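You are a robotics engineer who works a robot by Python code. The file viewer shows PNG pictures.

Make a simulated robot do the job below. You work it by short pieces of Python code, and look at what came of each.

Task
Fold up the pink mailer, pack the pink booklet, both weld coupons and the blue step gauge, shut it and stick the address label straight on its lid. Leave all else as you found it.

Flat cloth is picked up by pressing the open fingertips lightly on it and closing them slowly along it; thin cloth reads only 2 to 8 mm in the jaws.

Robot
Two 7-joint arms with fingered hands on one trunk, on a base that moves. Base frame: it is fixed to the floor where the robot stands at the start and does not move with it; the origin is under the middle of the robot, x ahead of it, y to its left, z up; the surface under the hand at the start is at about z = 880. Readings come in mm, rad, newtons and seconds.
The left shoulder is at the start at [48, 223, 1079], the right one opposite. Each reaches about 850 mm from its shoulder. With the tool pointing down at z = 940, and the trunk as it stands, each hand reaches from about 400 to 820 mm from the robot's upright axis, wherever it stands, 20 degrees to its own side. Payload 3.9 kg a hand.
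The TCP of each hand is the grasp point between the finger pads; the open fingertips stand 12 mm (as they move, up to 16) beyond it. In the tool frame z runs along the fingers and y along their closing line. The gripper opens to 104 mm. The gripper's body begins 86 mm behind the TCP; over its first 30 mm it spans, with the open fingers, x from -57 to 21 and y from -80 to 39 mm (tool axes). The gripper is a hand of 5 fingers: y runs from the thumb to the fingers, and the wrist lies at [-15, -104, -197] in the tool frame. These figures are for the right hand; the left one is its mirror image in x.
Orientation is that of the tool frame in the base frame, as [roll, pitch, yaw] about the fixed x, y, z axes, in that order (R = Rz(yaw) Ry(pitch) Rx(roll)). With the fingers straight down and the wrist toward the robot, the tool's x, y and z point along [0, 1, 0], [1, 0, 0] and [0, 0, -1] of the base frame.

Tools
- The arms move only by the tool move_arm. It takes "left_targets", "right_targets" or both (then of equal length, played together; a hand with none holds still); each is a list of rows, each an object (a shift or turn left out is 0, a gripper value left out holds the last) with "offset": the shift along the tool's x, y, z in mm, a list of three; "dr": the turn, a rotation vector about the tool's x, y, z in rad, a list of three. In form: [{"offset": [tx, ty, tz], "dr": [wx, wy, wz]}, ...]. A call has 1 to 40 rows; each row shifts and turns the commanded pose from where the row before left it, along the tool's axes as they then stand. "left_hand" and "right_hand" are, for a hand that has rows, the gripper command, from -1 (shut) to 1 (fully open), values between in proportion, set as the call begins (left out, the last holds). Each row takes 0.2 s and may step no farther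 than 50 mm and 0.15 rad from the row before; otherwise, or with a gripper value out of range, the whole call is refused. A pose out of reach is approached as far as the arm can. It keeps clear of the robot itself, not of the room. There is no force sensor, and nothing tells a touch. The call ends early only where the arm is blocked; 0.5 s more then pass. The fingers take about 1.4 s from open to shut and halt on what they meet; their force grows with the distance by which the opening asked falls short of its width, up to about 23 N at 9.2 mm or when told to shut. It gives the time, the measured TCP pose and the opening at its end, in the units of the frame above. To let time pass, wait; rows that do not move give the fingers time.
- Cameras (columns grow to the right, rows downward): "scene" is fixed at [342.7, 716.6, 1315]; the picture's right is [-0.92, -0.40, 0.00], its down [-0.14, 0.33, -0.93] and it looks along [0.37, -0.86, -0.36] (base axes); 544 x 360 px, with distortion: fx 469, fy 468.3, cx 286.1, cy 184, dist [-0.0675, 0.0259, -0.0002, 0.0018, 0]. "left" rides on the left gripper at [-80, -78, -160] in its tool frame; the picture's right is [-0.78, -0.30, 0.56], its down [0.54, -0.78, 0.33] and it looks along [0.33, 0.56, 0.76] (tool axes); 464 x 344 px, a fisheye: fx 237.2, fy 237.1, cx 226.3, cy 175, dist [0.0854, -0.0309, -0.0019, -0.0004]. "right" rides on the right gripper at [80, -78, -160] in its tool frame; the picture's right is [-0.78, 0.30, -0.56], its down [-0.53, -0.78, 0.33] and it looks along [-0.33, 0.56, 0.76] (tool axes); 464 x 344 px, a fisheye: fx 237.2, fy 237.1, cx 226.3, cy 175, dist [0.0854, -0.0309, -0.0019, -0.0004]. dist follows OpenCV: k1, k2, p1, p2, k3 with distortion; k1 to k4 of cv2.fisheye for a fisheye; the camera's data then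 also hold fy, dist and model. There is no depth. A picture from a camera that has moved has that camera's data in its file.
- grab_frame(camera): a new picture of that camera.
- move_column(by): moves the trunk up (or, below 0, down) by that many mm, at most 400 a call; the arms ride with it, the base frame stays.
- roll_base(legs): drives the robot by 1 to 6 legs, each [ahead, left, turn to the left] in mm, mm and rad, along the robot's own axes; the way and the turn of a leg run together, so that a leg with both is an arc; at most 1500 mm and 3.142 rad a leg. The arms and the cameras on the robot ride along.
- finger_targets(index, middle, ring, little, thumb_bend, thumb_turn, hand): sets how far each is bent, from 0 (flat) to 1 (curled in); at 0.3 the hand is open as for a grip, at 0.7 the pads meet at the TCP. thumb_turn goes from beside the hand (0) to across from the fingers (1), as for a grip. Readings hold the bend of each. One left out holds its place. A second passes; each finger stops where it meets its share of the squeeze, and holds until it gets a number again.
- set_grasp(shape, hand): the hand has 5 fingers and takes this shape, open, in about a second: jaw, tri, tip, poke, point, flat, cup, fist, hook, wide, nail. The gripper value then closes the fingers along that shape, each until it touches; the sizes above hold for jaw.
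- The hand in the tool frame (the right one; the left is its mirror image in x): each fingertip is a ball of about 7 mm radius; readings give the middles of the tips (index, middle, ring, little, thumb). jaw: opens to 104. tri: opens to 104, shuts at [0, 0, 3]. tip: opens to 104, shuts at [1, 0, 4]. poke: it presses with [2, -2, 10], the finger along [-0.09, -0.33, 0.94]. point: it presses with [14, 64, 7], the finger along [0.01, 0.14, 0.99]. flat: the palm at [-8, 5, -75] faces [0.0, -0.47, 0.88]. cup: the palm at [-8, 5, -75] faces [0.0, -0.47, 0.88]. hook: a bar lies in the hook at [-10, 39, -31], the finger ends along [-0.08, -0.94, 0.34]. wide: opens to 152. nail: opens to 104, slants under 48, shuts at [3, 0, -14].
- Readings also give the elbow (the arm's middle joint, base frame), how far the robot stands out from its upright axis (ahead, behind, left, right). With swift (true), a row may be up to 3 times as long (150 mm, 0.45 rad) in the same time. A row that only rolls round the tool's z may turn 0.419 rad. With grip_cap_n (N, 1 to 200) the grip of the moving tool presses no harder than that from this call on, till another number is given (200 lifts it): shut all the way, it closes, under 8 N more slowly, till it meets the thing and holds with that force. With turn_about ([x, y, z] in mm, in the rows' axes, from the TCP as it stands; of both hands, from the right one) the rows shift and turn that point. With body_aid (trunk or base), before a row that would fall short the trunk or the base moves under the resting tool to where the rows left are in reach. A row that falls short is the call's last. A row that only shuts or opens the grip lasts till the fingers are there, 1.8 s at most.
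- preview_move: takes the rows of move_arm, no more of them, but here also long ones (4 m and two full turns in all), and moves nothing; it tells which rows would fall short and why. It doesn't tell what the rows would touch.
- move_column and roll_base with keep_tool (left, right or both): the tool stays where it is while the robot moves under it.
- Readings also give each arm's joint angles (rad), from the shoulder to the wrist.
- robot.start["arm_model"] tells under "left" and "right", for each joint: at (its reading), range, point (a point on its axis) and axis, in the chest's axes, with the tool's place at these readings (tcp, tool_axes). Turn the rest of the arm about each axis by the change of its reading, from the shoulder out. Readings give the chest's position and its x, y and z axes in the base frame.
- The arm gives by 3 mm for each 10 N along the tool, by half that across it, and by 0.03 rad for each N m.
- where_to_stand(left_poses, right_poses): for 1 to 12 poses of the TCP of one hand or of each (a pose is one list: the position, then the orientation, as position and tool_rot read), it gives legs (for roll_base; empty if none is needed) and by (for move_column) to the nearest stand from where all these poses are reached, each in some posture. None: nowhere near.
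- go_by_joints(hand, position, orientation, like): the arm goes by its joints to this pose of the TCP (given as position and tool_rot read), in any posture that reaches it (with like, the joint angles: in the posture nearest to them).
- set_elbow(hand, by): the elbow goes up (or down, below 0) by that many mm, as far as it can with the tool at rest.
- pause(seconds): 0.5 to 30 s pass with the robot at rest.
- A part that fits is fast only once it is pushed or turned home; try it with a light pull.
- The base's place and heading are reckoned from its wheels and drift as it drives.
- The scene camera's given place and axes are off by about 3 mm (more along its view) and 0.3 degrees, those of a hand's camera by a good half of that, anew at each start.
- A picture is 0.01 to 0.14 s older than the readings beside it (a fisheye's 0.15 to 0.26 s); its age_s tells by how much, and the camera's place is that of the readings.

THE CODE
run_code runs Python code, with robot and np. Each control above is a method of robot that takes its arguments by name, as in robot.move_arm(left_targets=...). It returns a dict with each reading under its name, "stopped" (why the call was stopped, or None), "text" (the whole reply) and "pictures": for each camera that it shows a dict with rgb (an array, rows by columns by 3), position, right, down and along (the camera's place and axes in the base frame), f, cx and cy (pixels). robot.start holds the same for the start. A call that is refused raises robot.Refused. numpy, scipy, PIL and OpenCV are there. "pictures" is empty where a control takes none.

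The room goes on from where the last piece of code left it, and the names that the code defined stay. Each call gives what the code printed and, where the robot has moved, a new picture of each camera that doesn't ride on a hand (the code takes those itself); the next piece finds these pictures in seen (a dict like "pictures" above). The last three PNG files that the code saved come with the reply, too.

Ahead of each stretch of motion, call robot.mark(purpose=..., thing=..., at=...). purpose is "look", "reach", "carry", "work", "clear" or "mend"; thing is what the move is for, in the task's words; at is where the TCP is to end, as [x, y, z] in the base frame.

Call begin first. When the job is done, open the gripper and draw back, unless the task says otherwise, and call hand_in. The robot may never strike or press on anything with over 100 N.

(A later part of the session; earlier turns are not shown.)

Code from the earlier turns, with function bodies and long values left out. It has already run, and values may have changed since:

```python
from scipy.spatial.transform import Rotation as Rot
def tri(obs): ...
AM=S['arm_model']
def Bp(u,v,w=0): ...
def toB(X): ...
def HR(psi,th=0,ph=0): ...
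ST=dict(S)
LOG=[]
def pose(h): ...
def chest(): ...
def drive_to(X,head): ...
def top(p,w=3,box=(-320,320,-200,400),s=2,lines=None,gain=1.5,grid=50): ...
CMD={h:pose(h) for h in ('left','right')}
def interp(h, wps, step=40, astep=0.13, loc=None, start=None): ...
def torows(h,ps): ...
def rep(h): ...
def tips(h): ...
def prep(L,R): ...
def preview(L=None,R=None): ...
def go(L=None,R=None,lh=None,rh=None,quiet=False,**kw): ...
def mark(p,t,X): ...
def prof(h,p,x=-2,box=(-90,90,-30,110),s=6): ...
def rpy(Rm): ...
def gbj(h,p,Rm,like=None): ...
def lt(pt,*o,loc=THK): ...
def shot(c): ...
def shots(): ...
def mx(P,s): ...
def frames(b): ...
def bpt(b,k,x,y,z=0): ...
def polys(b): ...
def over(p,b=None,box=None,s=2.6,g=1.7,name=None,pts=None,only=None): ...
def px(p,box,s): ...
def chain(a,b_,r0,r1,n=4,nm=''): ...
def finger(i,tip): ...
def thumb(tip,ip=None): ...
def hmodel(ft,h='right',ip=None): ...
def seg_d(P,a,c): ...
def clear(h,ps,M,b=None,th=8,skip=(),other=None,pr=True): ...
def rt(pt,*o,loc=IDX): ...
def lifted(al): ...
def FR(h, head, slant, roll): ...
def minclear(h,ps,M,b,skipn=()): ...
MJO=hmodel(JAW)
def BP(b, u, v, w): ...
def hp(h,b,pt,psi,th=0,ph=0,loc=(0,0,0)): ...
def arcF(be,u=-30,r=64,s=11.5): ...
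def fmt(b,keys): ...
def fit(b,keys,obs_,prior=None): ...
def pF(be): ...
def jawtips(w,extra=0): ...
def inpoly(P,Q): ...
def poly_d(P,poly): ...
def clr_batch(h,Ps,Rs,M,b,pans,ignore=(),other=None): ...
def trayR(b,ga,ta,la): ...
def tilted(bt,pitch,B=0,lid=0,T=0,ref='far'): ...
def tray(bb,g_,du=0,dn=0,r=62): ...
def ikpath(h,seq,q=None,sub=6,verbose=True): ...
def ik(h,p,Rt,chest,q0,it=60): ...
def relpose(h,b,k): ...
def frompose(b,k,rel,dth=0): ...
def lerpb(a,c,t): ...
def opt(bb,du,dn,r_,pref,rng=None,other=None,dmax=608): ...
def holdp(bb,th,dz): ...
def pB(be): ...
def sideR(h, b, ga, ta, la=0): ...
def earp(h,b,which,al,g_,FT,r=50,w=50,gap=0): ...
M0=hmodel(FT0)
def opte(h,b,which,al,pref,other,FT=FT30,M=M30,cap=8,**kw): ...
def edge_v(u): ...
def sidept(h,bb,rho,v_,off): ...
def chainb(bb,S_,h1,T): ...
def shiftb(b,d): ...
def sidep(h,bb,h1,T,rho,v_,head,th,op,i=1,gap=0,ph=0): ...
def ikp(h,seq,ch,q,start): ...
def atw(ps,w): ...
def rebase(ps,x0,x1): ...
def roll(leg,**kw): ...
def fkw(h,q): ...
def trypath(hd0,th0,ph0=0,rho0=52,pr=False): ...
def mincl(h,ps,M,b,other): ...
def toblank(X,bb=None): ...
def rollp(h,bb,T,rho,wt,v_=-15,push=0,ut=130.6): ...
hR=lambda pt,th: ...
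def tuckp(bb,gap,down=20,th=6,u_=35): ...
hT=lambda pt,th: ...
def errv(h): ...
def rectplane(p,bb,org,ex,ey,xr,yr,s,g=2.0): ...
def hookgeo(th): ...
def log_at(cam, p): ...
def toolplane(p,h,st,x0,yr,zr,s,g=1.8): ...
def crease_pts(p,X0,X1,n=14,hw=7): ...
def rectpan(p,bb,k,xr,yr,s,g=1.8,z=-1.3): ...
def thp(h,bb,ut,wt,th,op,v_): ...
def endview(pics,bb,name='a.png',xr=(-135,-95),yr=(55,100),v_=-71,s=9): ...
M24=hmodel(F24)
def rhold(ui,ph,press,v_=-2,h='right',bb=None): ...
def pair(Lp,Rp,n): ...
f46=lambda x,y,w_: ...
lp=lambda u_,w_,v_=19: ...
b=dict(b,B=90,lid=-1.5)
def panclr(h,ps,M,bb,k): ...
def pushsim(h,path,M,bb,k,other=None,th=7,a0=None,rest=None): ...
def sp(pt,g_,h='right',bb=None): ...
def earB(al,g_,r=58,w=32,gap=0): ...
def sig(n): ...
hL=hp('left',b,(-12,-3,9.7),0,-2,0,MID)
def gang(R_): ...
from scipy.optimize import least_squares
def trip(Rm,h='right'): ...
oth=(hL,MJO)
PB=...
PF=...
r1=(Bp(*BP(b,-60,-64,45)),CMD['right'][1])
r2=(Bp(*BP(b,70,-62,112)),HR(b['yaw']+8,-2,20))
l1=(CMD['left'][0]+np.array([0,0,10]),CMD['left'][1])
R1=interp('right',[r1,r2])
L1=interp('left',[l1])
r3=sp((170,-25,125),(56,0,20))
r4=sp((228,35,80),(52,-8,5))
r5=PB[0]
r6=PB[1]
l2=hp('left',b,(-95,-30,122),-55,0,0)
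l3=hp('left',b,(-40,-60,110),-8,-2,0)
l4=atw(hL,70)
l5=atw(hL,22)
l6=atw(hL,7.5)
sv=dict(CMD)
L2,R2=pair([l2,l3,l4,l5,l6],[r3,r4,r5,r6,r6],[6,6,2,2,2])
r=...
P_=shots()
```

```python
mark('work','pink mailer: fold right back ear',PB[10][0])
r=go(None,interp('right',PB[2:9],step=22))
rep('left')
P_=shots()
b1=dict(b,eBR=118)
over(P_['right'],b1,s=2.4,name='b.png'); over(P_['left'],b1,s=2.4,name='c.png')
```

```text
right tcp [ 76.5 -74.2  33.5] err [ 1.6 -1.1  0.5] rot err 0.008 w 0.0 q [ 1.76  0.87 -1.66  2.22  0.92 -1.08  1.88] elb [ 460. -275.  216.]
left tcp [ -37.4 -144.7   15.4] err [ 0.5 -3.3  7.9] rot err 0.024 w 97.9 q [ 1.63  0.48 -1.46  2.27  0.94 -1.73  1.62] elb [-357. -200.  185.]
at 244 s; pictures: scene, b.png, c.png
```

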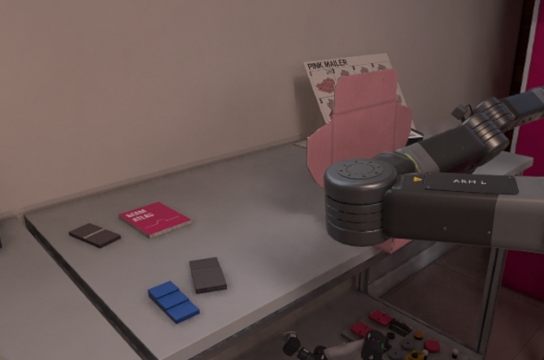

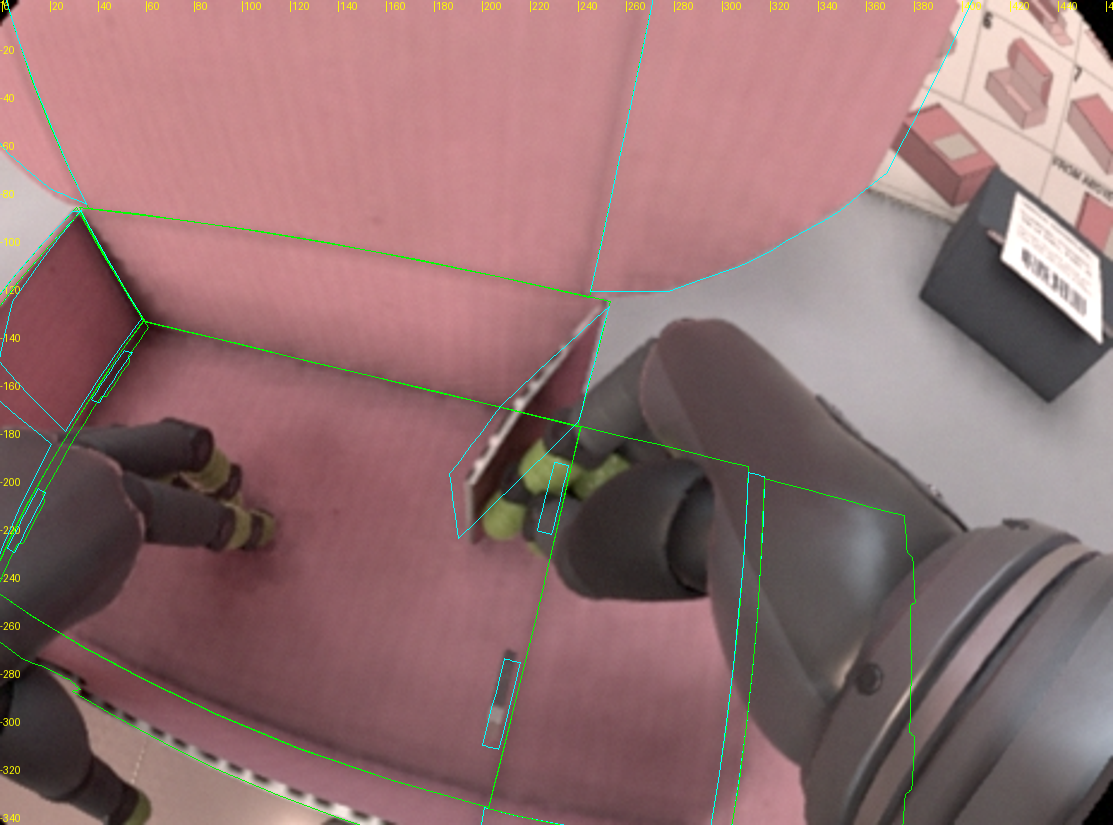

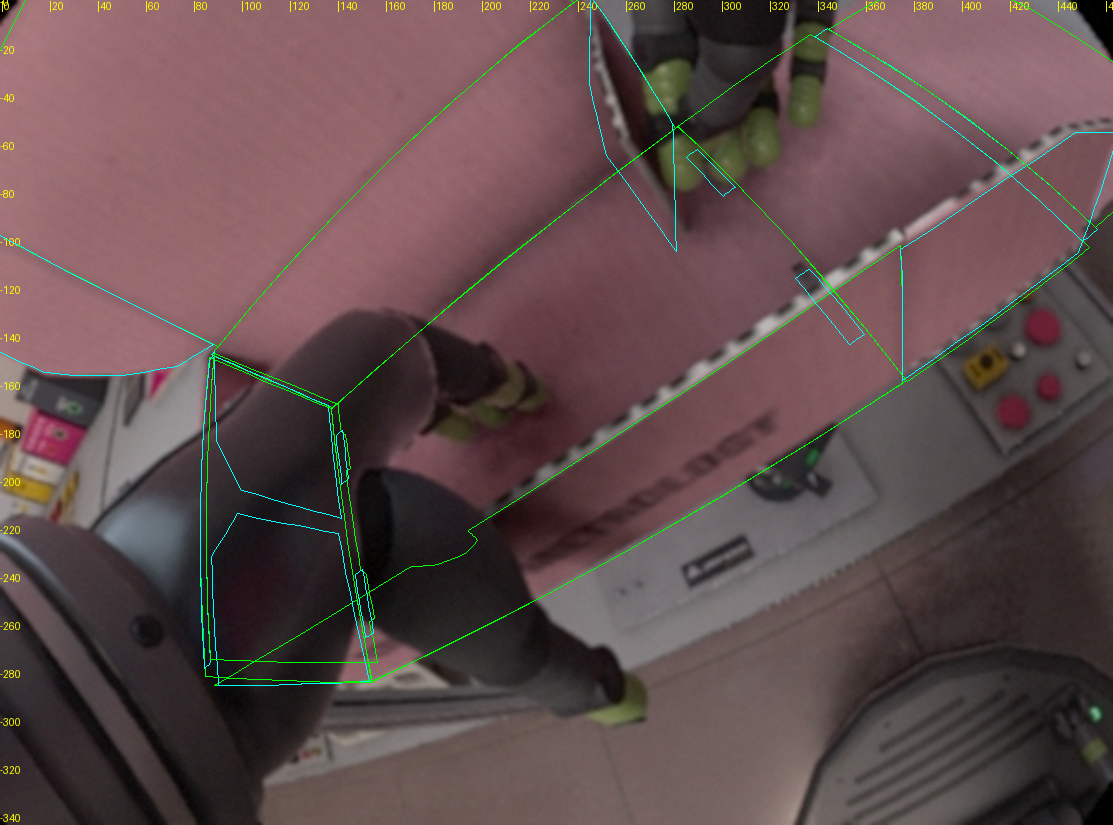

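```python
b1=fit(b1,['eBR'],[(P_['right'],'eBR',192,82.1,196.7,227),(P_['left'],'eBR',192,82.1,286.7,96.7)])
r=go(None,interp('right',PB[9:11],step=12))
P_=shots()
b1=dict(b,eBR=133)
over(P_['right'],b1,box=(120,80,330,290),s=5,name='b.png'); over(P_['left'],b1,box=(170,0,380,180),s=5,name='c.png')
```

```text
{'eBR': 112.7} res [[-0.7, 1.6], [1.4, 5.6]]
right tcp [ 61.8 -67.   31.7] err [ 2.5 -1.1 -1.3] rot err 0.008 w 0.0 q [ 1.78  0.79 -1.66  2.18  0.95 -1.14  1.98] elb [ 441. -254.  222.]
at 248 s; pictures: scene, b.png, c.png
```

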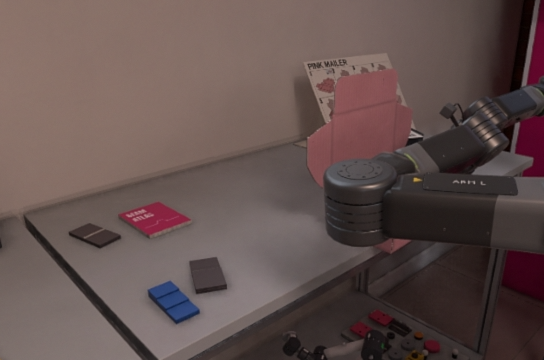

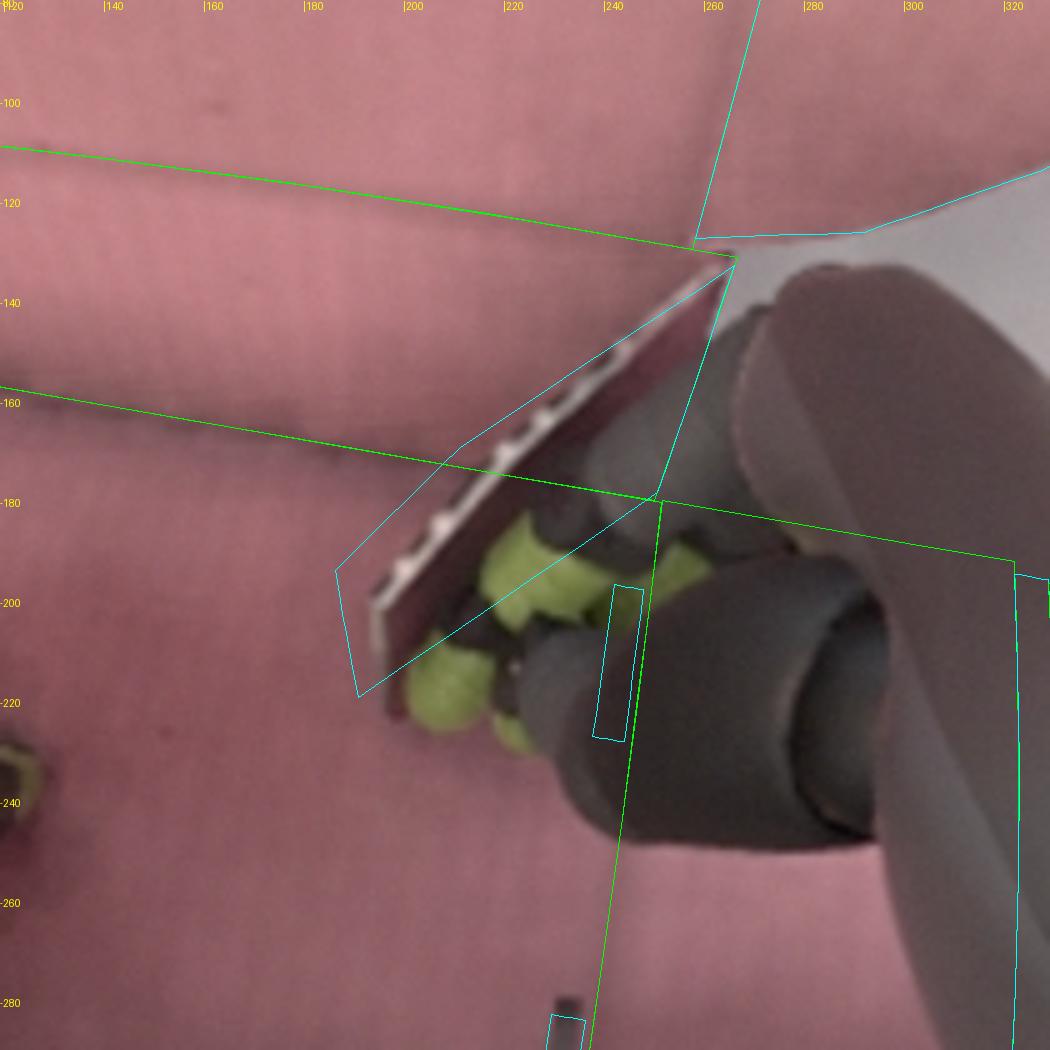

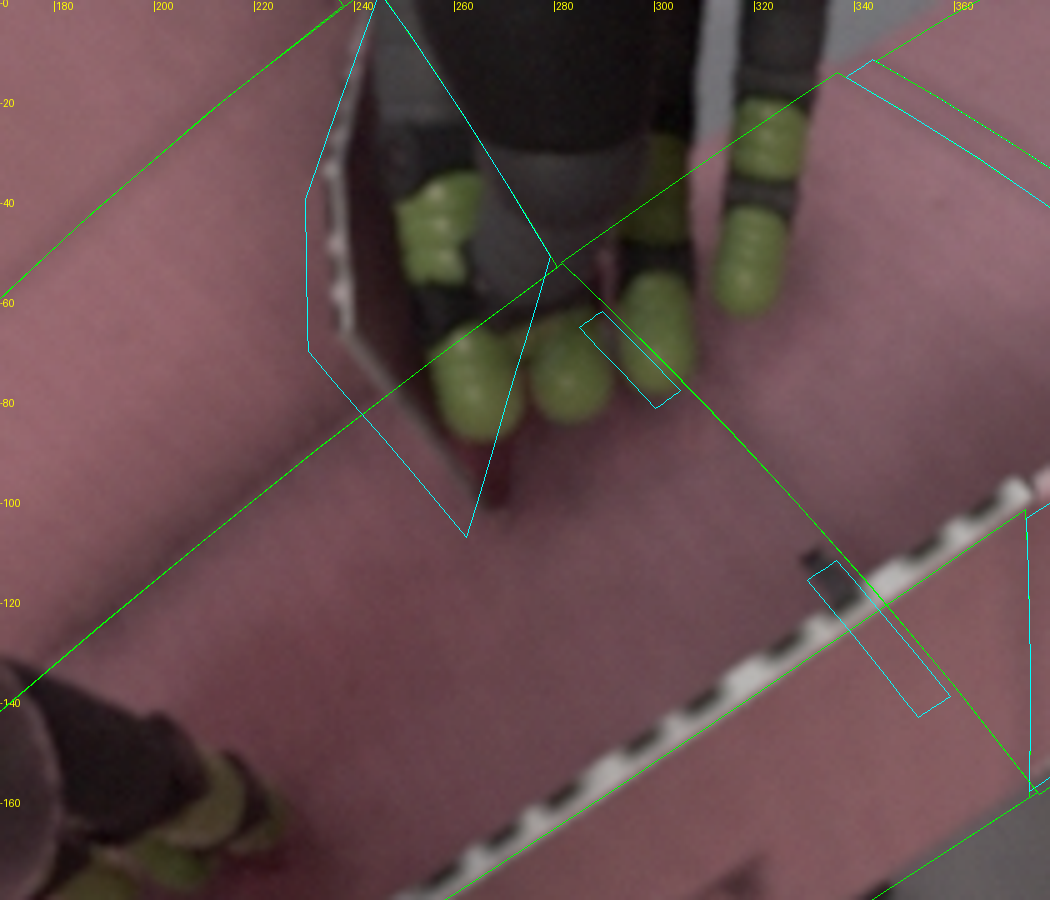

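```python
print(fit(b1,['eBR'],[(P_['right'],'eBR',192,82.1,197,223),(P_['left'],'eBR',192,82.1,267,101),(P_['right'],'eBR',192,138.6,194,200.5),(P_['left'],'eBR',192,138.6,238.5,66)])['eBR'])
pk=sp((85,23.5,34),(60,0,11))
r=go(None,interp('right',[pk],step=6)+[pk],quiet=True)
p1=shot('right')
mark('reach','pink mailer: right front ear',PF[2][0])
r=go(None,interp('right',[(*PB[11],20),(*PB[12],30),PB[13],PF[0],PF[1],PF[2]],step=35))
P_=shots()
b1=dict(b,eBR=88)
over(p1,dict(b,eBR=133),box=(120,80,330,290),s=5,name='a.png')
over(P_['right'],b1,s=2.4,name='b.png'); over(P_['left'],b1,s=2.4,name='c.png')
```

```text
{'eBR': 127.5} res [[-1.1, 1.6], [2.2, 5.5], [-1.5, 0.3], [-0.2, 2.4]]
127.52103774831996
right tcp [ 167.6 -217.5   66.3] err [ 1.7  0.2 -1.7] rot err 0.008 w 0.0 q [ 1.71  1.52 -1.54  2.36  1.94 -0.82  0.88] elb [ 549. -463.  206.]
at 254 s; pictures: scene, a.png, b.png, c.png
```

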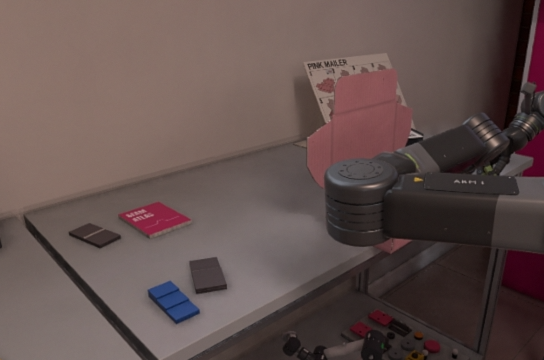

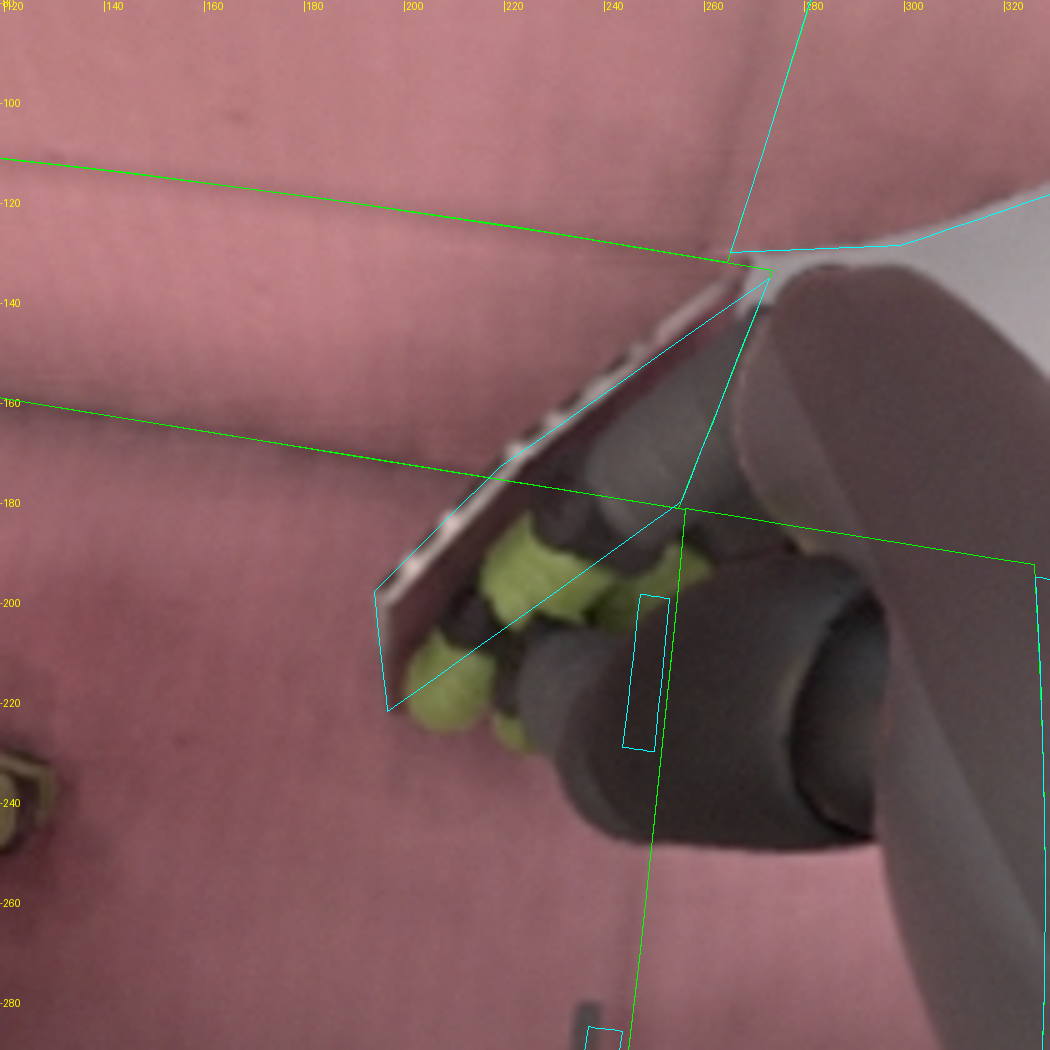

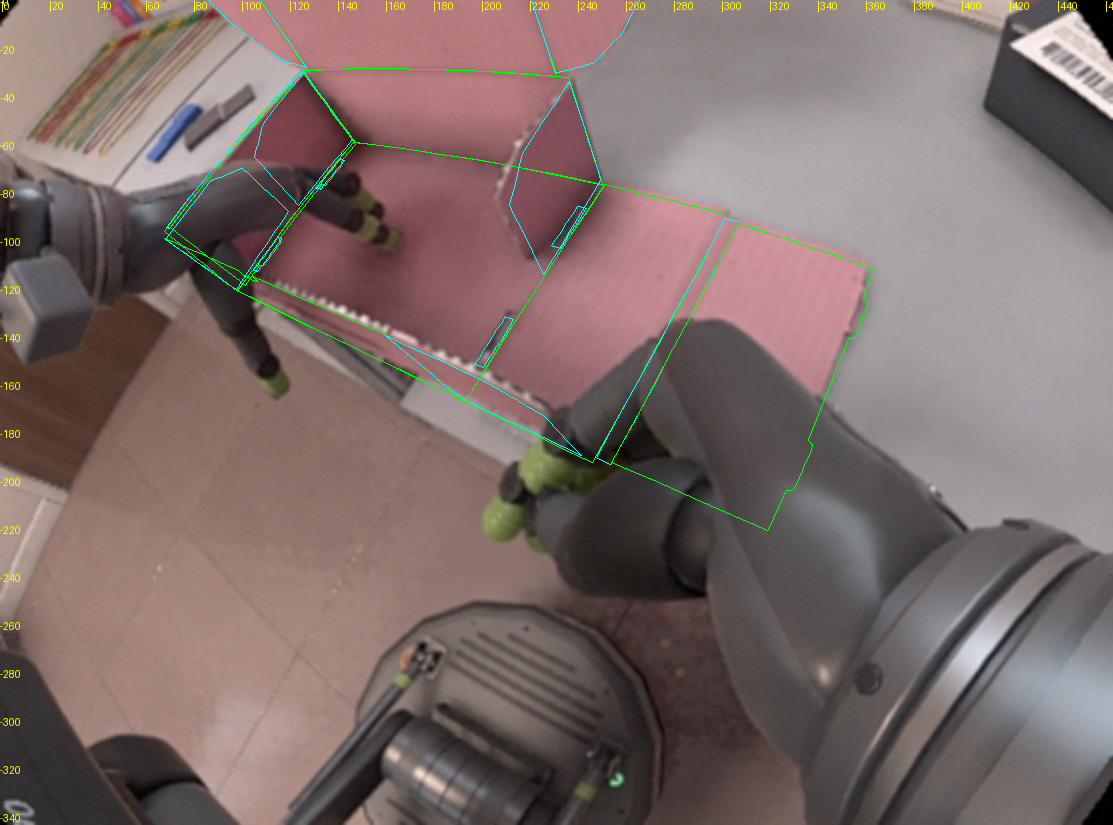

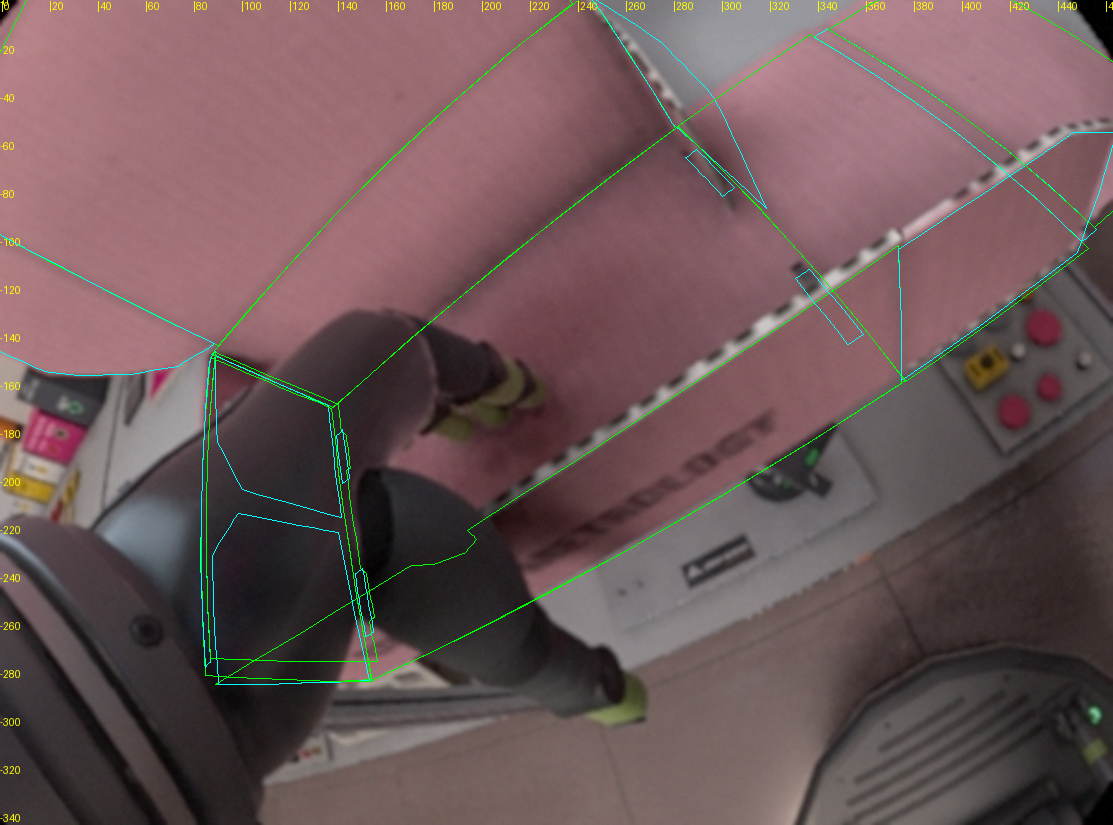

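```python
print(tri([(P_['right'],219.6,107),(P_['left'],306,87.5)]))
X_=tri([(P_['right'],219.6,107),(P_['left'],306,87.5)])
X_=X_[0] if isinstance(X_,tuple) else X_
print(toblank(toB(X_)))
b1=fit(b1,['eBR'],[(P_['right'],'eBR',188,82.1,219.6,107),(P_['left'],'eBR',188,82.1,306,87.5),(P_['right'],'eBR',188,138.6,207.5,80)])
over(P_['right'],b1,box=(150,10,310,200),s=5,name='b.png')
b['eBR']=float(b1['eBR'])
pushsim('right',PF[2:10],M0,b,'eFR',oth)
```

```text
(array([ 473.00355333, -304.2547029 ,  891.63598115]), [array([0. , 0.4]), array([-0.4, -0.3])])
[[110.11652022   7.90117058  11.63598115]]
{'eBR': 96.6} res [[1.6, 2.2], [0.7, 2.8], [-1.0, 0.5]]
[ 208. -122.   68.] eFR 0 f0 d 18 [ 208. -154.] wr 280 []
[ 174. -124.   64.] eFR 2 f1 d 0 [ 195. -147.] wr 268 []
[172. -90.  64.] eFR 27 f0 d 0 [ 174. -150.] wr 285 []
[163. -56.  64.] eFR 55 f0 d 1 [ 175. -144.] wr 293 []
[142. -36.  64.] eFR 84 t0 d 1 [ 172. -137.] wr 290 []
[118. -30.  65.] eFR 107 tt d 0 [ 160. -137.] wr 279 []
[ 98. -31.  65.] eFR 131 tt d 1 [ 165. -136.] wr 272 []
[ 85. -35.  65.] eFR 145 tt d 1 [ 169. -137.] wr 271 []
at 254 s; pictures: b.png
```

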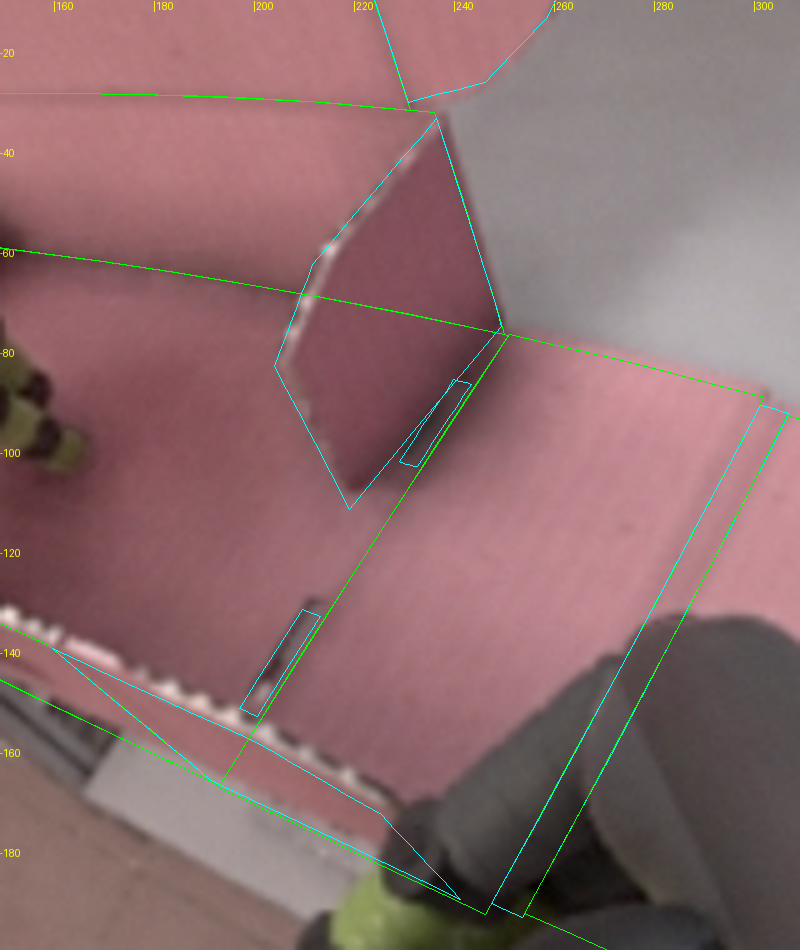

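```python
mark('work','pink mailer: fold right front ear',PF[8][0])
r=go(None,interp('right',PF[3:9],step=22))
rep('left')
P_=shots()
b1=dict(b,eFR=125)
over(P_['right'],b1,s=2.4,name='b.png'); over(P_['left'],b1,s=2.4,name='c.png')
```

```text
right tcp [  65.5 -118.    62.9] err [ 2.2  0.3 -2.1] rot err 0.006 w 0.0 q [ 1.77  0.98 -1.61  2.39  0.88 -0.98  1.95] elb [ 485. -301.  213.]
left tcp [ -35.4 -141.8   15.8] err [ 2.4 -0.4  8.3] rot err 0.025 w 97.7 q [ 1.63  0.48 -1.46  2.27  0.94 -1.74  1.63] elb [-361. -196.  183.]
at 258 s; pictures: scene, b.png, c.png
```

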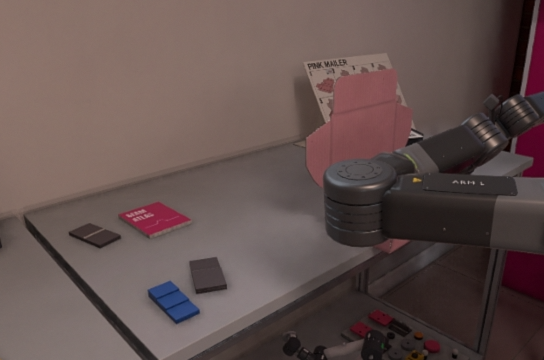

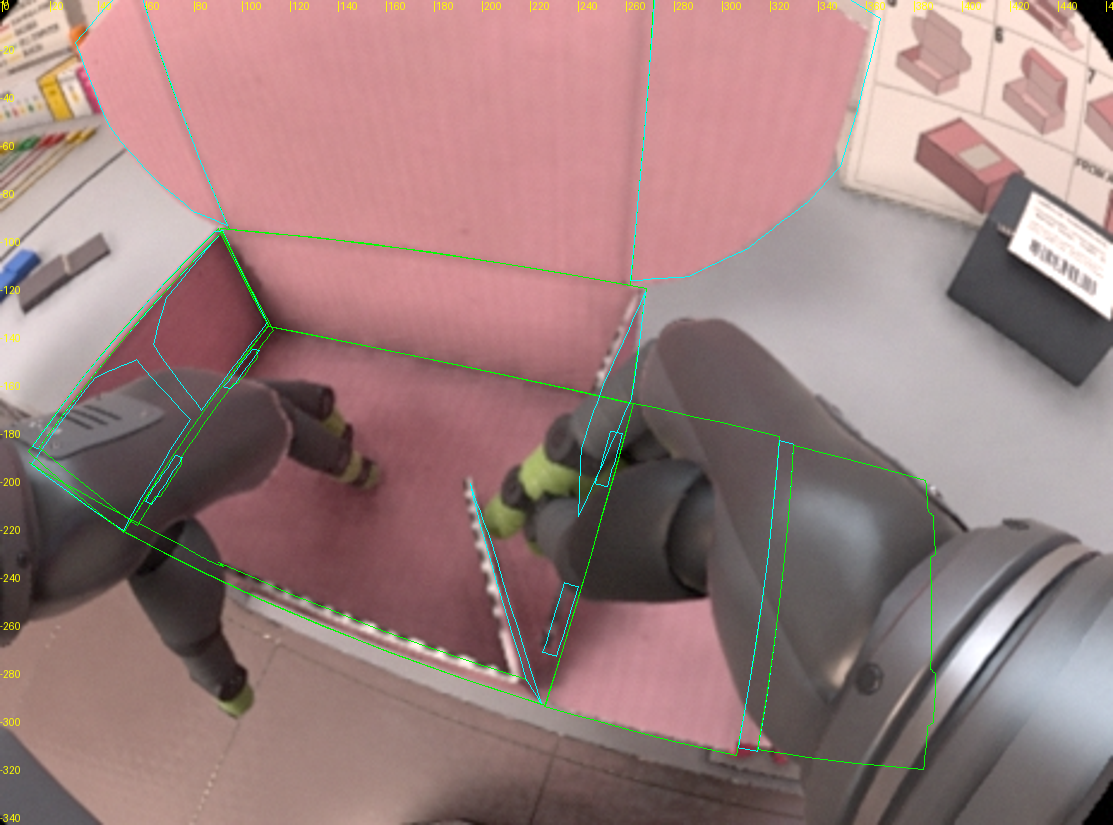

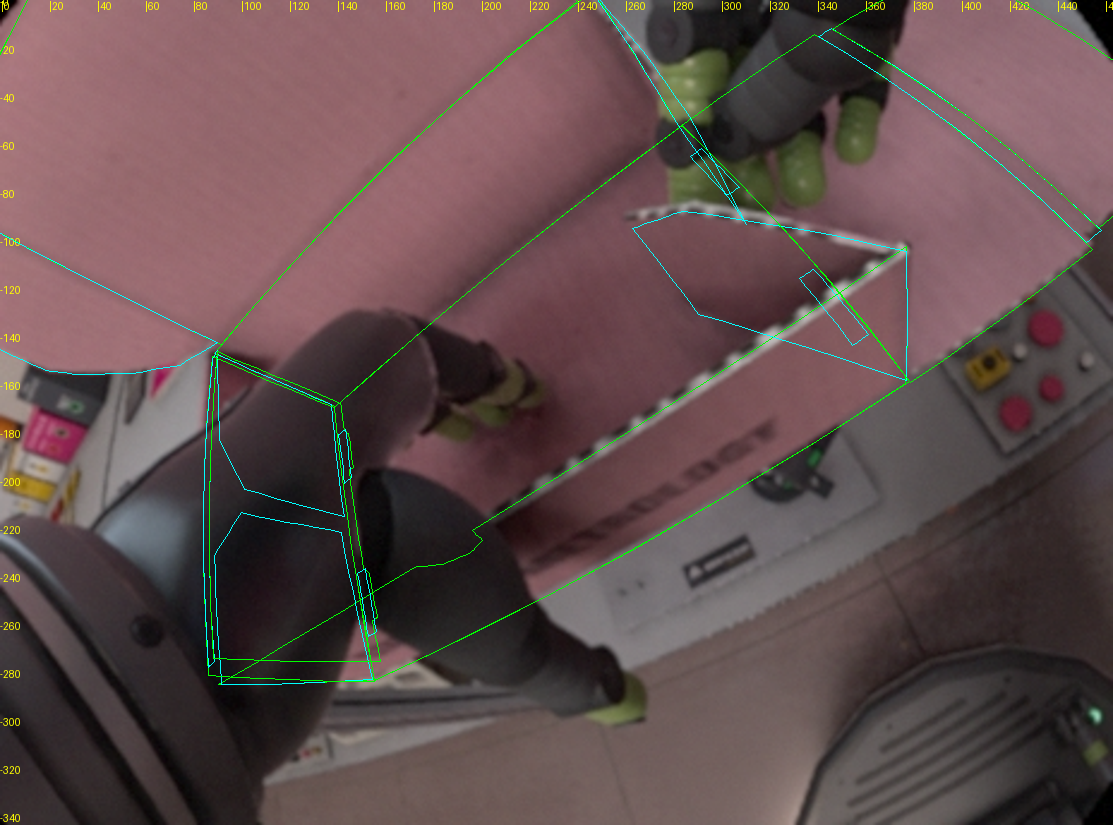

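```python
b['eFR']=89
M64=hmodel(jawtips(64))
SL=[(0,0,52,-108,58,58,30),(0,0,52,-60,55,60,28),(12,5,52,-54,57,60,8),(30,12,52,-46,65,57,3),(55,20,50,-34,77,52,1),(80,28,48,-24,86,46,0),(90,55,45,-16,90,40,0),(90,72,43,-15,90,37,0),(90,90,42,-15,90,35,0)]
def sidelist(SL,op=64):
    out=[]
    for h1,T,rho,v_,hd,th,gap in SL:
        ps,bc,M=sidep('right',b,h1,T,rho,v_,hd,th,op,gap=gap); out.append((ps,bc,M))
    return out
SS=sidelist(SL)
sh=chest()[0]+chest()[1]@np.array(AM['right']['point'][1])
for x,(ps,bc,M) in zip(SL,SS):
    print(x,toblank(toB(ps[0]))[0].round(),'wr',round(np.linalg.norm(ps[0]+ps[1]@np.array([-15,-104,-197])-sh)),clear('right',ps,M,bc,9,other=(CMD['left'],MJO)))
q=ikpath('right',[('pf11',PF[11])]+[('s%d'%i,s_[0]) for i,s_ in enumerate(SS)])
for u_ in (206,258,282): 
    X=BP(b,u_,-75,0); print(u_,X.round(),'overhang',(-122-0.089*X[0]-X[1]).round())
```

```text
(0, 0, 52, -108, 58, 58, 30) [ 275. -131.  -67.] wr 352 []
(0, 0, 52, -60, 55, 60, 28) [273. -84. -66.] wr 372 ['iR/f1 4', 'iR/f2 5', 'table/t3 -5', 'table/f3 -2']
(12, 5, 52, -54, 57, 60, 8) [274. -77. -11.] wr 347 ['iR/f1 -5', 'iR/f0 -2']
(30, 12, 52, -46, 65, 57, 3) [261. -67.  43.] wr 340 ['iR/f0 -3', 'iR/t0 -2']
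(55, 20, 50, -34, 77, 52, 1) [217. -51.  93.] wr 353 ['iR/t0 -2', 'iR/t1 1']
(80, 28, 48, -24, 86, 46, 0) [158. -37. 113.] wr 372 ['iR/t0 -1', 'iR/t1 0']
(90, 55, 45, -16, 90, 40, 0) [119. -27. 102.] wr 389 ['iR/t1 -0', 'iR/t0 1']
(90, 72, 43, -15, 90, 37, 0) [112. -26.  92.] wr 389 ['iR/t1 0', 'iR/t0 1']
(90, 90, 42, -15, 90, 35, 0) [107. -26.  79.] wr 388 ['eFR/tt 7', 'oR/tt 7', 'iR/t1 0', 'iR/t0 1']
pf11 err 0 0 [ 1.6   1.14 -1.31  2.35  1.24 -1.    1.57] elb [ 511. -345.  192.] wr [ 239. -221.  239.]
s0 err 51 53 [-0.02  1.58 -0.89  2.09 -2.38 -0.95  3.  ] elb [ 550. -490.  187.] wr [ 419. -353.  -50.]
s1 err 57 58 [ 0.68  1.49 -1.49  2.01 -2.32 -0.91  3.  ] elb [ 547. -476.  164.] wr [ 415. -315.  -56.]
s2 err 89 89 [ 0.52  1.61 -1.2   2.12 -2.34 -0.84  3.  ] elb [ 550. -492.  199.] wr [ 421. -303.   -1.]
s3 err 41 100 [-0.7   2.51 -0.41  2.13 -1.8  -1.58  3.  ] elb [ 422. -297.  364.] wr [ 424. -264.   63.]
s4 err 111 111 [-0.52  2.57 -0.34  2.11 -1.84 -1.48  3.  ] elb [ 406. -321.  406.] wr [ 408. -217.  121.]
s5 err 167 167 [-0.45  2.57 -0.13  2.06 -1.87 -1.27  3.  ] elb [ 403. -333.  419.] wr [ 366. -173.  165.]
s6 err 197 197 [-0.47  2.57  0.01  2.03 -1.89 -1.1   3.  ] elb [ 400. -328.  417.] wr [ 335. -151.  180.]
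s7 err 199 199 [-0.48  2.57  0.04  2.04 -1.89 -1.03  3.  ] elb [ 400. -327.  416.] wr [ 326. -150.  182.]
s8 err 197 197 [-0.5   2.57  0.07  2.04 -1.89 -0.98  3.  ] elb [ 400. -322.  413.] wr [ 320. -149.  177.]
206 [ 168. -171.    0.] overhang 34.0
258 [ 219. -175.    0.] overhang 33.0
282 [ 243. -177.    0.] overhang 33.0
at 258 s; pictures: none, as the robot has not moved
```

```python
print(len(LOG),type(LOG[0]))
print(np.array(AM['right']['range']).round(2).tolist(), np.array(AM['left']['range']).round(2).tolist())
for i,r_ in enumerate(LOG):
    try:
        if 'left_joint angles' in r_:
            print(i,r_.get('time_s'),toB(r_['left_position']).round(),np.round(r_['left_joint angles'],2),r_['left_width']) if 100<r_.get('time_s')<200 and (i==0 or np.abs(np.array(r_['left_joint angles'])-LOG[i-1].get('left_joint angles',0)).max()>0.1) else None
    except Exception as e: print(e); break
```

```text
296 <class 'dict'>
[[-1.15, 2.97], [-0.4, 2.57], [-2.57, 2.57], [0.03, 2.51], [-2.86, 2.86], [-2.01, 2.01], [-3.0, 3.0]] [[-1.15, 2.97], [-0.4, 2.57], [-2.57, 2.57], [0.03, 2.51], [-2.86, 2.86], [-2.01, 2.01], [-3.0, 3.0]]
132 101.9 [-296. -129.   50.] [ 2.34  2.16 -2.34  2.2   2.68 -0.71 -1.49] 104.0
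150 118.2 [-279. -217.   -3.] [-0.03  1.06  0.29  1.98  2.2  -1.43 -1.19] 104.0
154 125.8 [-213. -128.   94.] [ 0.42  0.83  0.05  1.83  2.3  -1.3  -1.04] 63.1
158 128.9 [-101. -112.   83.] [ 0.88  0.68 -0.42  1.79  2.03 -1.36 -0.86] 65.5
162 133.1 [ -95. -111.   66.] [ 1.09  0.67 -0.61  1.83  1.82 -1.48 -0.67] 48.3
166 135.1 [ -95. -112.   65.] [ 1.23  0.63 -0.73  1.84  1.7  -1.6  -0.56] 45.1
172 139.7 [ -97. -110.   72.] [ 1.06  0.67 -0.56  1.83  1.85 -1.48 -0.68] 53.6
195 160.0 [ -92. -113.   69.] [ 1.14  0.66 -0.65  1.87  1.76 -1.5  -0.57] 44.5
207 167.0 [-104. -108.  112.] [ 1.35  0.61 -0.7   1.83  1.74 -1.69 -0.42] 59.7
211 170.6 [-82. -88.  76.] [ 1.08  0.63 -0.58  1.78  1.79 -1.43 -0.64] 60.5
227 188.6 [-120.  -78.  103.] [ 1.31  0.63 -0.69  1.71  1.74 -1.64 -0.56] 22.2
at 258 s; pictures: none, as the robot has not moved
```

```python
SL=[(0,0,52,-112,58,58,30),(0,0,52,-68,55,60,28),(8,4,52,-64,56,60,10),(14,6,52,-57,58,60,8),(30,12,52,-46,65,57,3),(55,20,50,-34,77,52,1),(80,28,48,-24,86,46,0),(90,55,45,-16,90,40,0),(90,72,43,-15,90,37,0),(90,90,42,-15,90,35,0)]
SS=sidelist(SL)
q=np.array([-0.03,1.06,0.29,1.98,2.2,-1.43,-1.19]); QS=[]
for x,(ps,bc,M) in zip(SL,SS):
    q,err,mg,pts=ik('right',*ps,chest(),q); QS.append(q)
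    print(x,toblank(toB(ps[0]))[0].round(),round(err),q.round(2),'elb',toB(pts[3]).round(),clear('right',ps,M,bc,9,other=(CMD['left'],MJO)))
def jsim(h,q0,q1,M,bb,other,n=12,th=25):
    for t in np.linspace(0,1,n+1):
        q=q0+(q1-q0)*t; o=fkw(h,q)
        print(round(t,2),toblank(toB(o[0]))[0].round(),'elb',toB(o[2][3]).round() if len(o)>2 else '',clear(h,(o[0],o[1]),M,bb,th,other=other))
```

```text
(0, 0, 52, -112, 58, 58, 30) [ 275. -135.  -67.] 0 [-0.35  0.2   0.58  2.09  2.03 -1.31 -1.4 ] elb [ 297. -631.  -89.] []
(0, 0, 52, -68, 55, 60, 28) [273. -92. -66.] 0 [-0.24  0.2   0.53  2.03  1.99 -1.25 -1.39] elb [ 296. -598. -103.] ['iR/f2 5', 'table/t3 3', 'table/f3 6']
(8, 4, 52, -64, 56, 60, 10) [275. -87. -24.] 0 [-0.2   0.24  0.57  2.11  1.98 -1.23 -1.24] elb [ 311. -585. -103.] ['iR/f1 -2', 'iR/f2 -1', 'table/t2 6']
(14, 6, 52, -57, 58, 60, 8) [274. -80.  -5.] 0 [-0.15  0.28  0.56  2.11  1.98 -1.24 -1.17] elb [ 323. -567. -103.] ['iR/f1 -3', 'iR/f2 0']
(30, 12, 52, -46, 65, 57, 3) [261. -67.  43.] 0 [ 0.01  0.43  0.5   2.13  1.97 -1.26 -0.97] elb [ 367. -518.  -92.] ['iR/f0 -3', 'iR/t0 -2']
(55, 20, 50, -34, 77, 52, 1) [217. -51.  93.] 0 [ 0.3   0.59  0.26  2.08  1.98 -1.28 -0.78] elb [ 408. -433.  -60.] ['iR/t0 -2', 'iR/t1 1']
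(80, 28, 48, -24, 86, 46, 0) [158. -37. 113.] 0 [ 0.6   0.63 -0.06  2.01  1.94 -1.27 -0.69] elb [ 414. -360.  -25.] ['iR/t0 -1', 'iR/t1 0']
(90, 55, 45, -16, 90, 40, 0) [119. -27. 102.] 0 [ 0.77  0.63 -0.29  1.94  1.89 -1.25 -0.68] elb [ 411. -324.   -1.] ['iR/t1 -0', 'iR/t0 1']
(90, 72, 43, -15, 90, 37, 0) [112. -26.  92.] 0 [ 0.81  0.65 -0.36  1.94  1.86 -1.23 -0.67] elb [ 415. -319.    7.] ['iR/t1 0', 'iR/t0 1']
(90, 90, 42, -15, 90, 35, 0) [107. -26.  79.] 0 [ 0.82  0.66 -0.41  1.94  1.84 -1.21 -0.67] elb [ 418. -318.   10.] ['eFR/tt 7', 'oR/tt 7', 'iR/t1 0', 'iR/t0 1']
at 258 s; pictures: none, as the robot has not moved
```

```python
def jsim(h,q0,q1,M,bb,other,n=12,th=25):
    for t in np.linspace(0,1,n+1):
        ps,pts=fkw(h,q0+(q1-q0)*t)
        print(round(t,2),toblank(toB(ps[0]))[0].round(),'elb',toB(pts[3]).round(),'wr',toB(pts[5]).round(),clear(h,ps,M,bb,th,other=other))
def ikb(h,ps,qref,j=1,val=None):
    # IK with joint j held near val
    cp,cR=chest(); rg=np.array(AM[h]['range'])
    def rs(q):
        (P,Rr),_=fkw(h,q); return np.r_[(P-ps[0])/5,Rot.from_matrix(Rr.T@ps[1]).as_rotvec()*50,(q-qref)*0.05,0 if val is None else (q[j]-val)*3]
    s=least_squares(rs,np.clip(qref,rg[:,0]+1e-3,rg[:,1]-1e-3),bounds=(rg[:,0],rg[:,1])); return s.x,np.abs(s.fun[:6]).max()
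qn=np.array(ST['right_joint angles'])
S0=sidep('right',b,0,0,56,-125,58,58,64,gap=24)[0]
for val in (0.5,0.8,1.1):
    qe,e=ikb('right',S0,QS[0],1,val); print(val,qe.round(2),round(e,2),toB(fkw('right',qe)[1][3]).round())
qe,e=ikb('right',S0,QS[0],1,0.9)
A0=sp((150,-45,100),(52,10,0))
qa,e=ikb('right',A0,qn); print(qa.round(2),e)
jsim('right',qa,qe,M64,b,(CMD['left'],MJO))
```

```text
0.5 [-0.58  0.5   0.45  2.12  2.34 -1.02 -1.64] 0.0 [ 386. -670.  -26.]
0.8 [-0.73  0.8   0.34  2.12  2.73 -0.82 -2.  ] 0.0 [ 461. -658.   42.]
1.1 [-0.78  0.88  0.31  2.12  2.86 -0.78 -2.12] 0.03 [ 479. -648.   61.]
[ 1.84  1.17 -1.51  2.32  1.44 -0.94  1.48] 8.324481504026764e-05
0.0 [150. -45. 100.] elb [ 517. -357.  223.] wr [ 251. -216.  258.] ['eFR/t0 22']
0.08 [136. -74.  75.] elb [ 513. -349.  194.] wr [ 248. -207.  234.] ['eFR/f0 -9', 'eFR/t0 -3']
0.17 [ 125. -102.   57.] elb [ 510. -347.  163.] wr [ 249. -201.  209.] ['base/t2 22', 'F/t0 0', 'F/t1 5', 'eFR/f1 -8', 'eFR/t2 -7', 'oR/t2 22']
0.25 [ 118. -125.   44.] elb [ 507. -353.  130.] wr [ 252. -198.  182.] ['base/t2 13', 'base/t3 14', 'F/f0 -9', 'F/f1 -9', 'eFR/f2 -10', 'eFR/f1 -8', 'oR/t3 14', 'oR/t2 18']
0.33 [ 115. -144.   36.] elb [ 503. -366.   98.] wr [ 258. -197.  153.] ['base/t3 11', 'base/f3 15', 'F/f2 -9', 'F/f3 -8', 'eFR/f2 -10', 'eFR/f3 -9', 'oR/t3 15', 'oR/f3 16']
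0.42 [ 114. -156.   30.] elb [ 500. -387.   69.] wr [ 268. -200.  124.] ['base/f3 19', 'base/t3 19', 'F/f3 -8', 'F/f2 -5', 'eFR/f3 -5', 'eFR/f2 -3', 'oR/f3 24']
0.5 [ 118. -163.   24.] elb [ 497. -415.   44.] wr [ 281. -208.   93.] ['base/f3 25', 'F/f3 -6', 'F/f2 5', 'eFR/f3 -5', 'eFR/f2 6']
0.58 [ 127. -164.   17.] elb [ 494. -449.   25.] wr [ 298. -220.   62.] ['F/f3 4', 'F/f2 12', 'eFR/f3 4', 'eFR/f2 13']
0.67 [ 141. -161.    8.] elb [ 491. -487.   14.] wr [ 318. -239.   32.] ['F/f3 17', 'F/t3 17', 'eFR/f3 17', 'eFR/t3 18', 'oR/t3 24', 'oR/f3 24', 'iR/palm 23']
0.75 [ 163. -155.   -5.] elb [ 488. -528.   12.] wr [ 341. -263.    4.] ['oR/t3 17', 'oR/f3 18', 'iR/palm 23']
0.83 [ 193. -149.  -22.] elb [ 485. -571.   19.] wr [ 367. -294.  -19.] ['oR/t3 10', 'oR/f3 12', 'sR/t3 13', 'sR/f3 14', 'iR/f3 15', 'iR/t3 16']
0.92 [ 231. -147.  -41.] elb [ 482. -611.   35.] wr [ 394. -330.  -36.] ['iR/f3 18', 'iR/t3 18']
1.0 [ 279. -148.  -61.] elb [ 479. -648.   61.] wr [ 422. -370.  -45.] []
at 258 s; pictures: none, as the robot has not moved
```

```python
A0=sp((135,-34,88),(52,6,0))
A1=hp('right',b,(235,-70,120),15,20,15)
A2=hp('right',b,(300,-150,60),45,45,0)
A3=hp('right',b,(295,-160,-40),58,58,0)
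seq=[PF[10],A0,A1,A2,A3]+[s_[0] for s_ in SS[1:]]
for ps in seq: print(toblank(toB(ps[0]))[0].round(),'wr',round(np.linalg.norm(ps[0]+ps[1]@np.array([-15,-104,-197])-sh)))
Rp=interp('right',seq,step=60,astep=0.2)
print(len(Rp))
r=robot.preview_move(right_targets=torows('right',Rp[:40])); print(r['text'][:1500])
q=qn.copy()
for ps in Rp:
    q,e=ikb('right',ps,q); print(toblank(toB(ps[0]))[0].round(),q.round(2),round(e,2))
```

```text
[112. -32.  70.] wr 273
[135. -34.  88.] wr 285
[235. -70. 120.] wr 197
[ 300. -150.   60.] wr 220
[ 295. -160.  -40.] wr 333
[273. -92. -66.] wr 368
[275. -87. -24.] wr 346
[274. -80.  -5.] wr 345
[261. -67.  43.] wr 340
[217. -51.  93.] wr 353
[158. -37. 113.] wr 372
[119. -27. 102.] wr 389
[112. -26.  92.] wr 389
[107. -26.  79.] wr 388
23
right hand would fall short: row 4, 5, 6, 7, 8, 9, 10, 11, 12, 13, 14, 15, 16 (row 4: joint 4 at its end (1 is at the shoulder); short by 13.0 mm and 0.07 rad; another posture of the arm reaches the last pose; with body_aid the robot looks for a place from which the rows are in reach)
right fingertips at the last pose, as now bent (base frame): [[436.0, -287.0, 955.0], [454.0, -292.0, 955.0], [467.0, -300.0, 958.0], [479.0, -311.0, 969.0], [446.0, -285.0, 966.0]]
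[112. -32.  70.] [ 1.8   1.04 -1.61  2.38  0.99 -0.94  1.85] 0.0
[135. -34.  88.] [ 1.85  1.12 -1.58  2.34  1.24 -0.91  1.64] 0.0
[168. -46.  99.] [ 1.9   1.23 -1.57  2.45  1.17 -0.98  1.56] 0.0
[202. -58. 109.] [ 2.13  1.33 -1.75  2.51  1.15 -0.97  1.43] 1.01
[235. -70. 120.] [ 2.22  1.46 -1.76  2.51  1.22 -0.98  1.16] 3.4
[251. -90. 105.] [ 2.03  1.7  -1.7   2.51  1.32 -0.69  0.74] 4.85
[ 267. -110.   90.] [ 2.06  1.95 -1.9   2.51  1.63 -0.45  0.09] 5.73
[ 284. -130.   75.] [ 2.85  2.57 -2.31  2.51  1.7  -1.1  -0.36] 4.34
[ 300. -150.   60.] [ 2.49  2.57 -2.22  2.51  2.02 -0.87 -0.84] 1.47
[ 298. -155.   10.] [ 2.39  2.57 -2.42  2.38  2.29 -0.83 -1.34] 0.0
[ 295. -160.  -40.] [ 2.44  2.57 -2.57  2.18  2.45 -1.01 -1.63] 1.38
[ 284. -126.  -53.] [ 2.54  2.57 -2.57  2.17  2.35 -0.98 -1.52] 4.48
[273. -92. -66.] [ 2.61  2.57 -2.57  2.15  2.27 -0.97 -1.42] 7.75
[275. -87. -24.] [ 2.69  2.57 -2.57  2.19  2.25 -0.96 -1.33] 5.56
[274. -80.  -5.] [ 2.76  2.57 -2.57  2.18  2.22 -0.99 -1.25] 5.28
[261. -67.  43.] [ 2.97  2.57 -2.57  2.21  2.11 -1.12 -1.01] 5.74
[239. -59.  68.] [ 2.97  2.47 -2.57  2.27  2.14 -1.07 -0.94] 9.86
[217. -51.  93.] [ 2.6   1.68 -2.57  2.23  2.86 -0.6  -1.48] 5.55
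[188. -44. 103.] [ 1.02  1.34 -0.96  2.06  2.86 -0.68 -1.47] 0.0
[158. -37. 113.] [ 1.18  1.22 -1.05  2.01  2.69 -0.72 -1.27] 0.0
[119. -27. 102.] [ 1.34  1.06 -1.17  1.94  2.51 -0.75 -1.1 ] 0.0
[112. -26.  92.] [ 1.37  1.04 -1.22  1.94  2.44 -0.74 -1.04] 0.0
[107. -26.  79.] [ 1.39  1.02 -1.25  1.94  2.39 -0.73 -1.01] 0.0
at 260 s; pictures: scene
```

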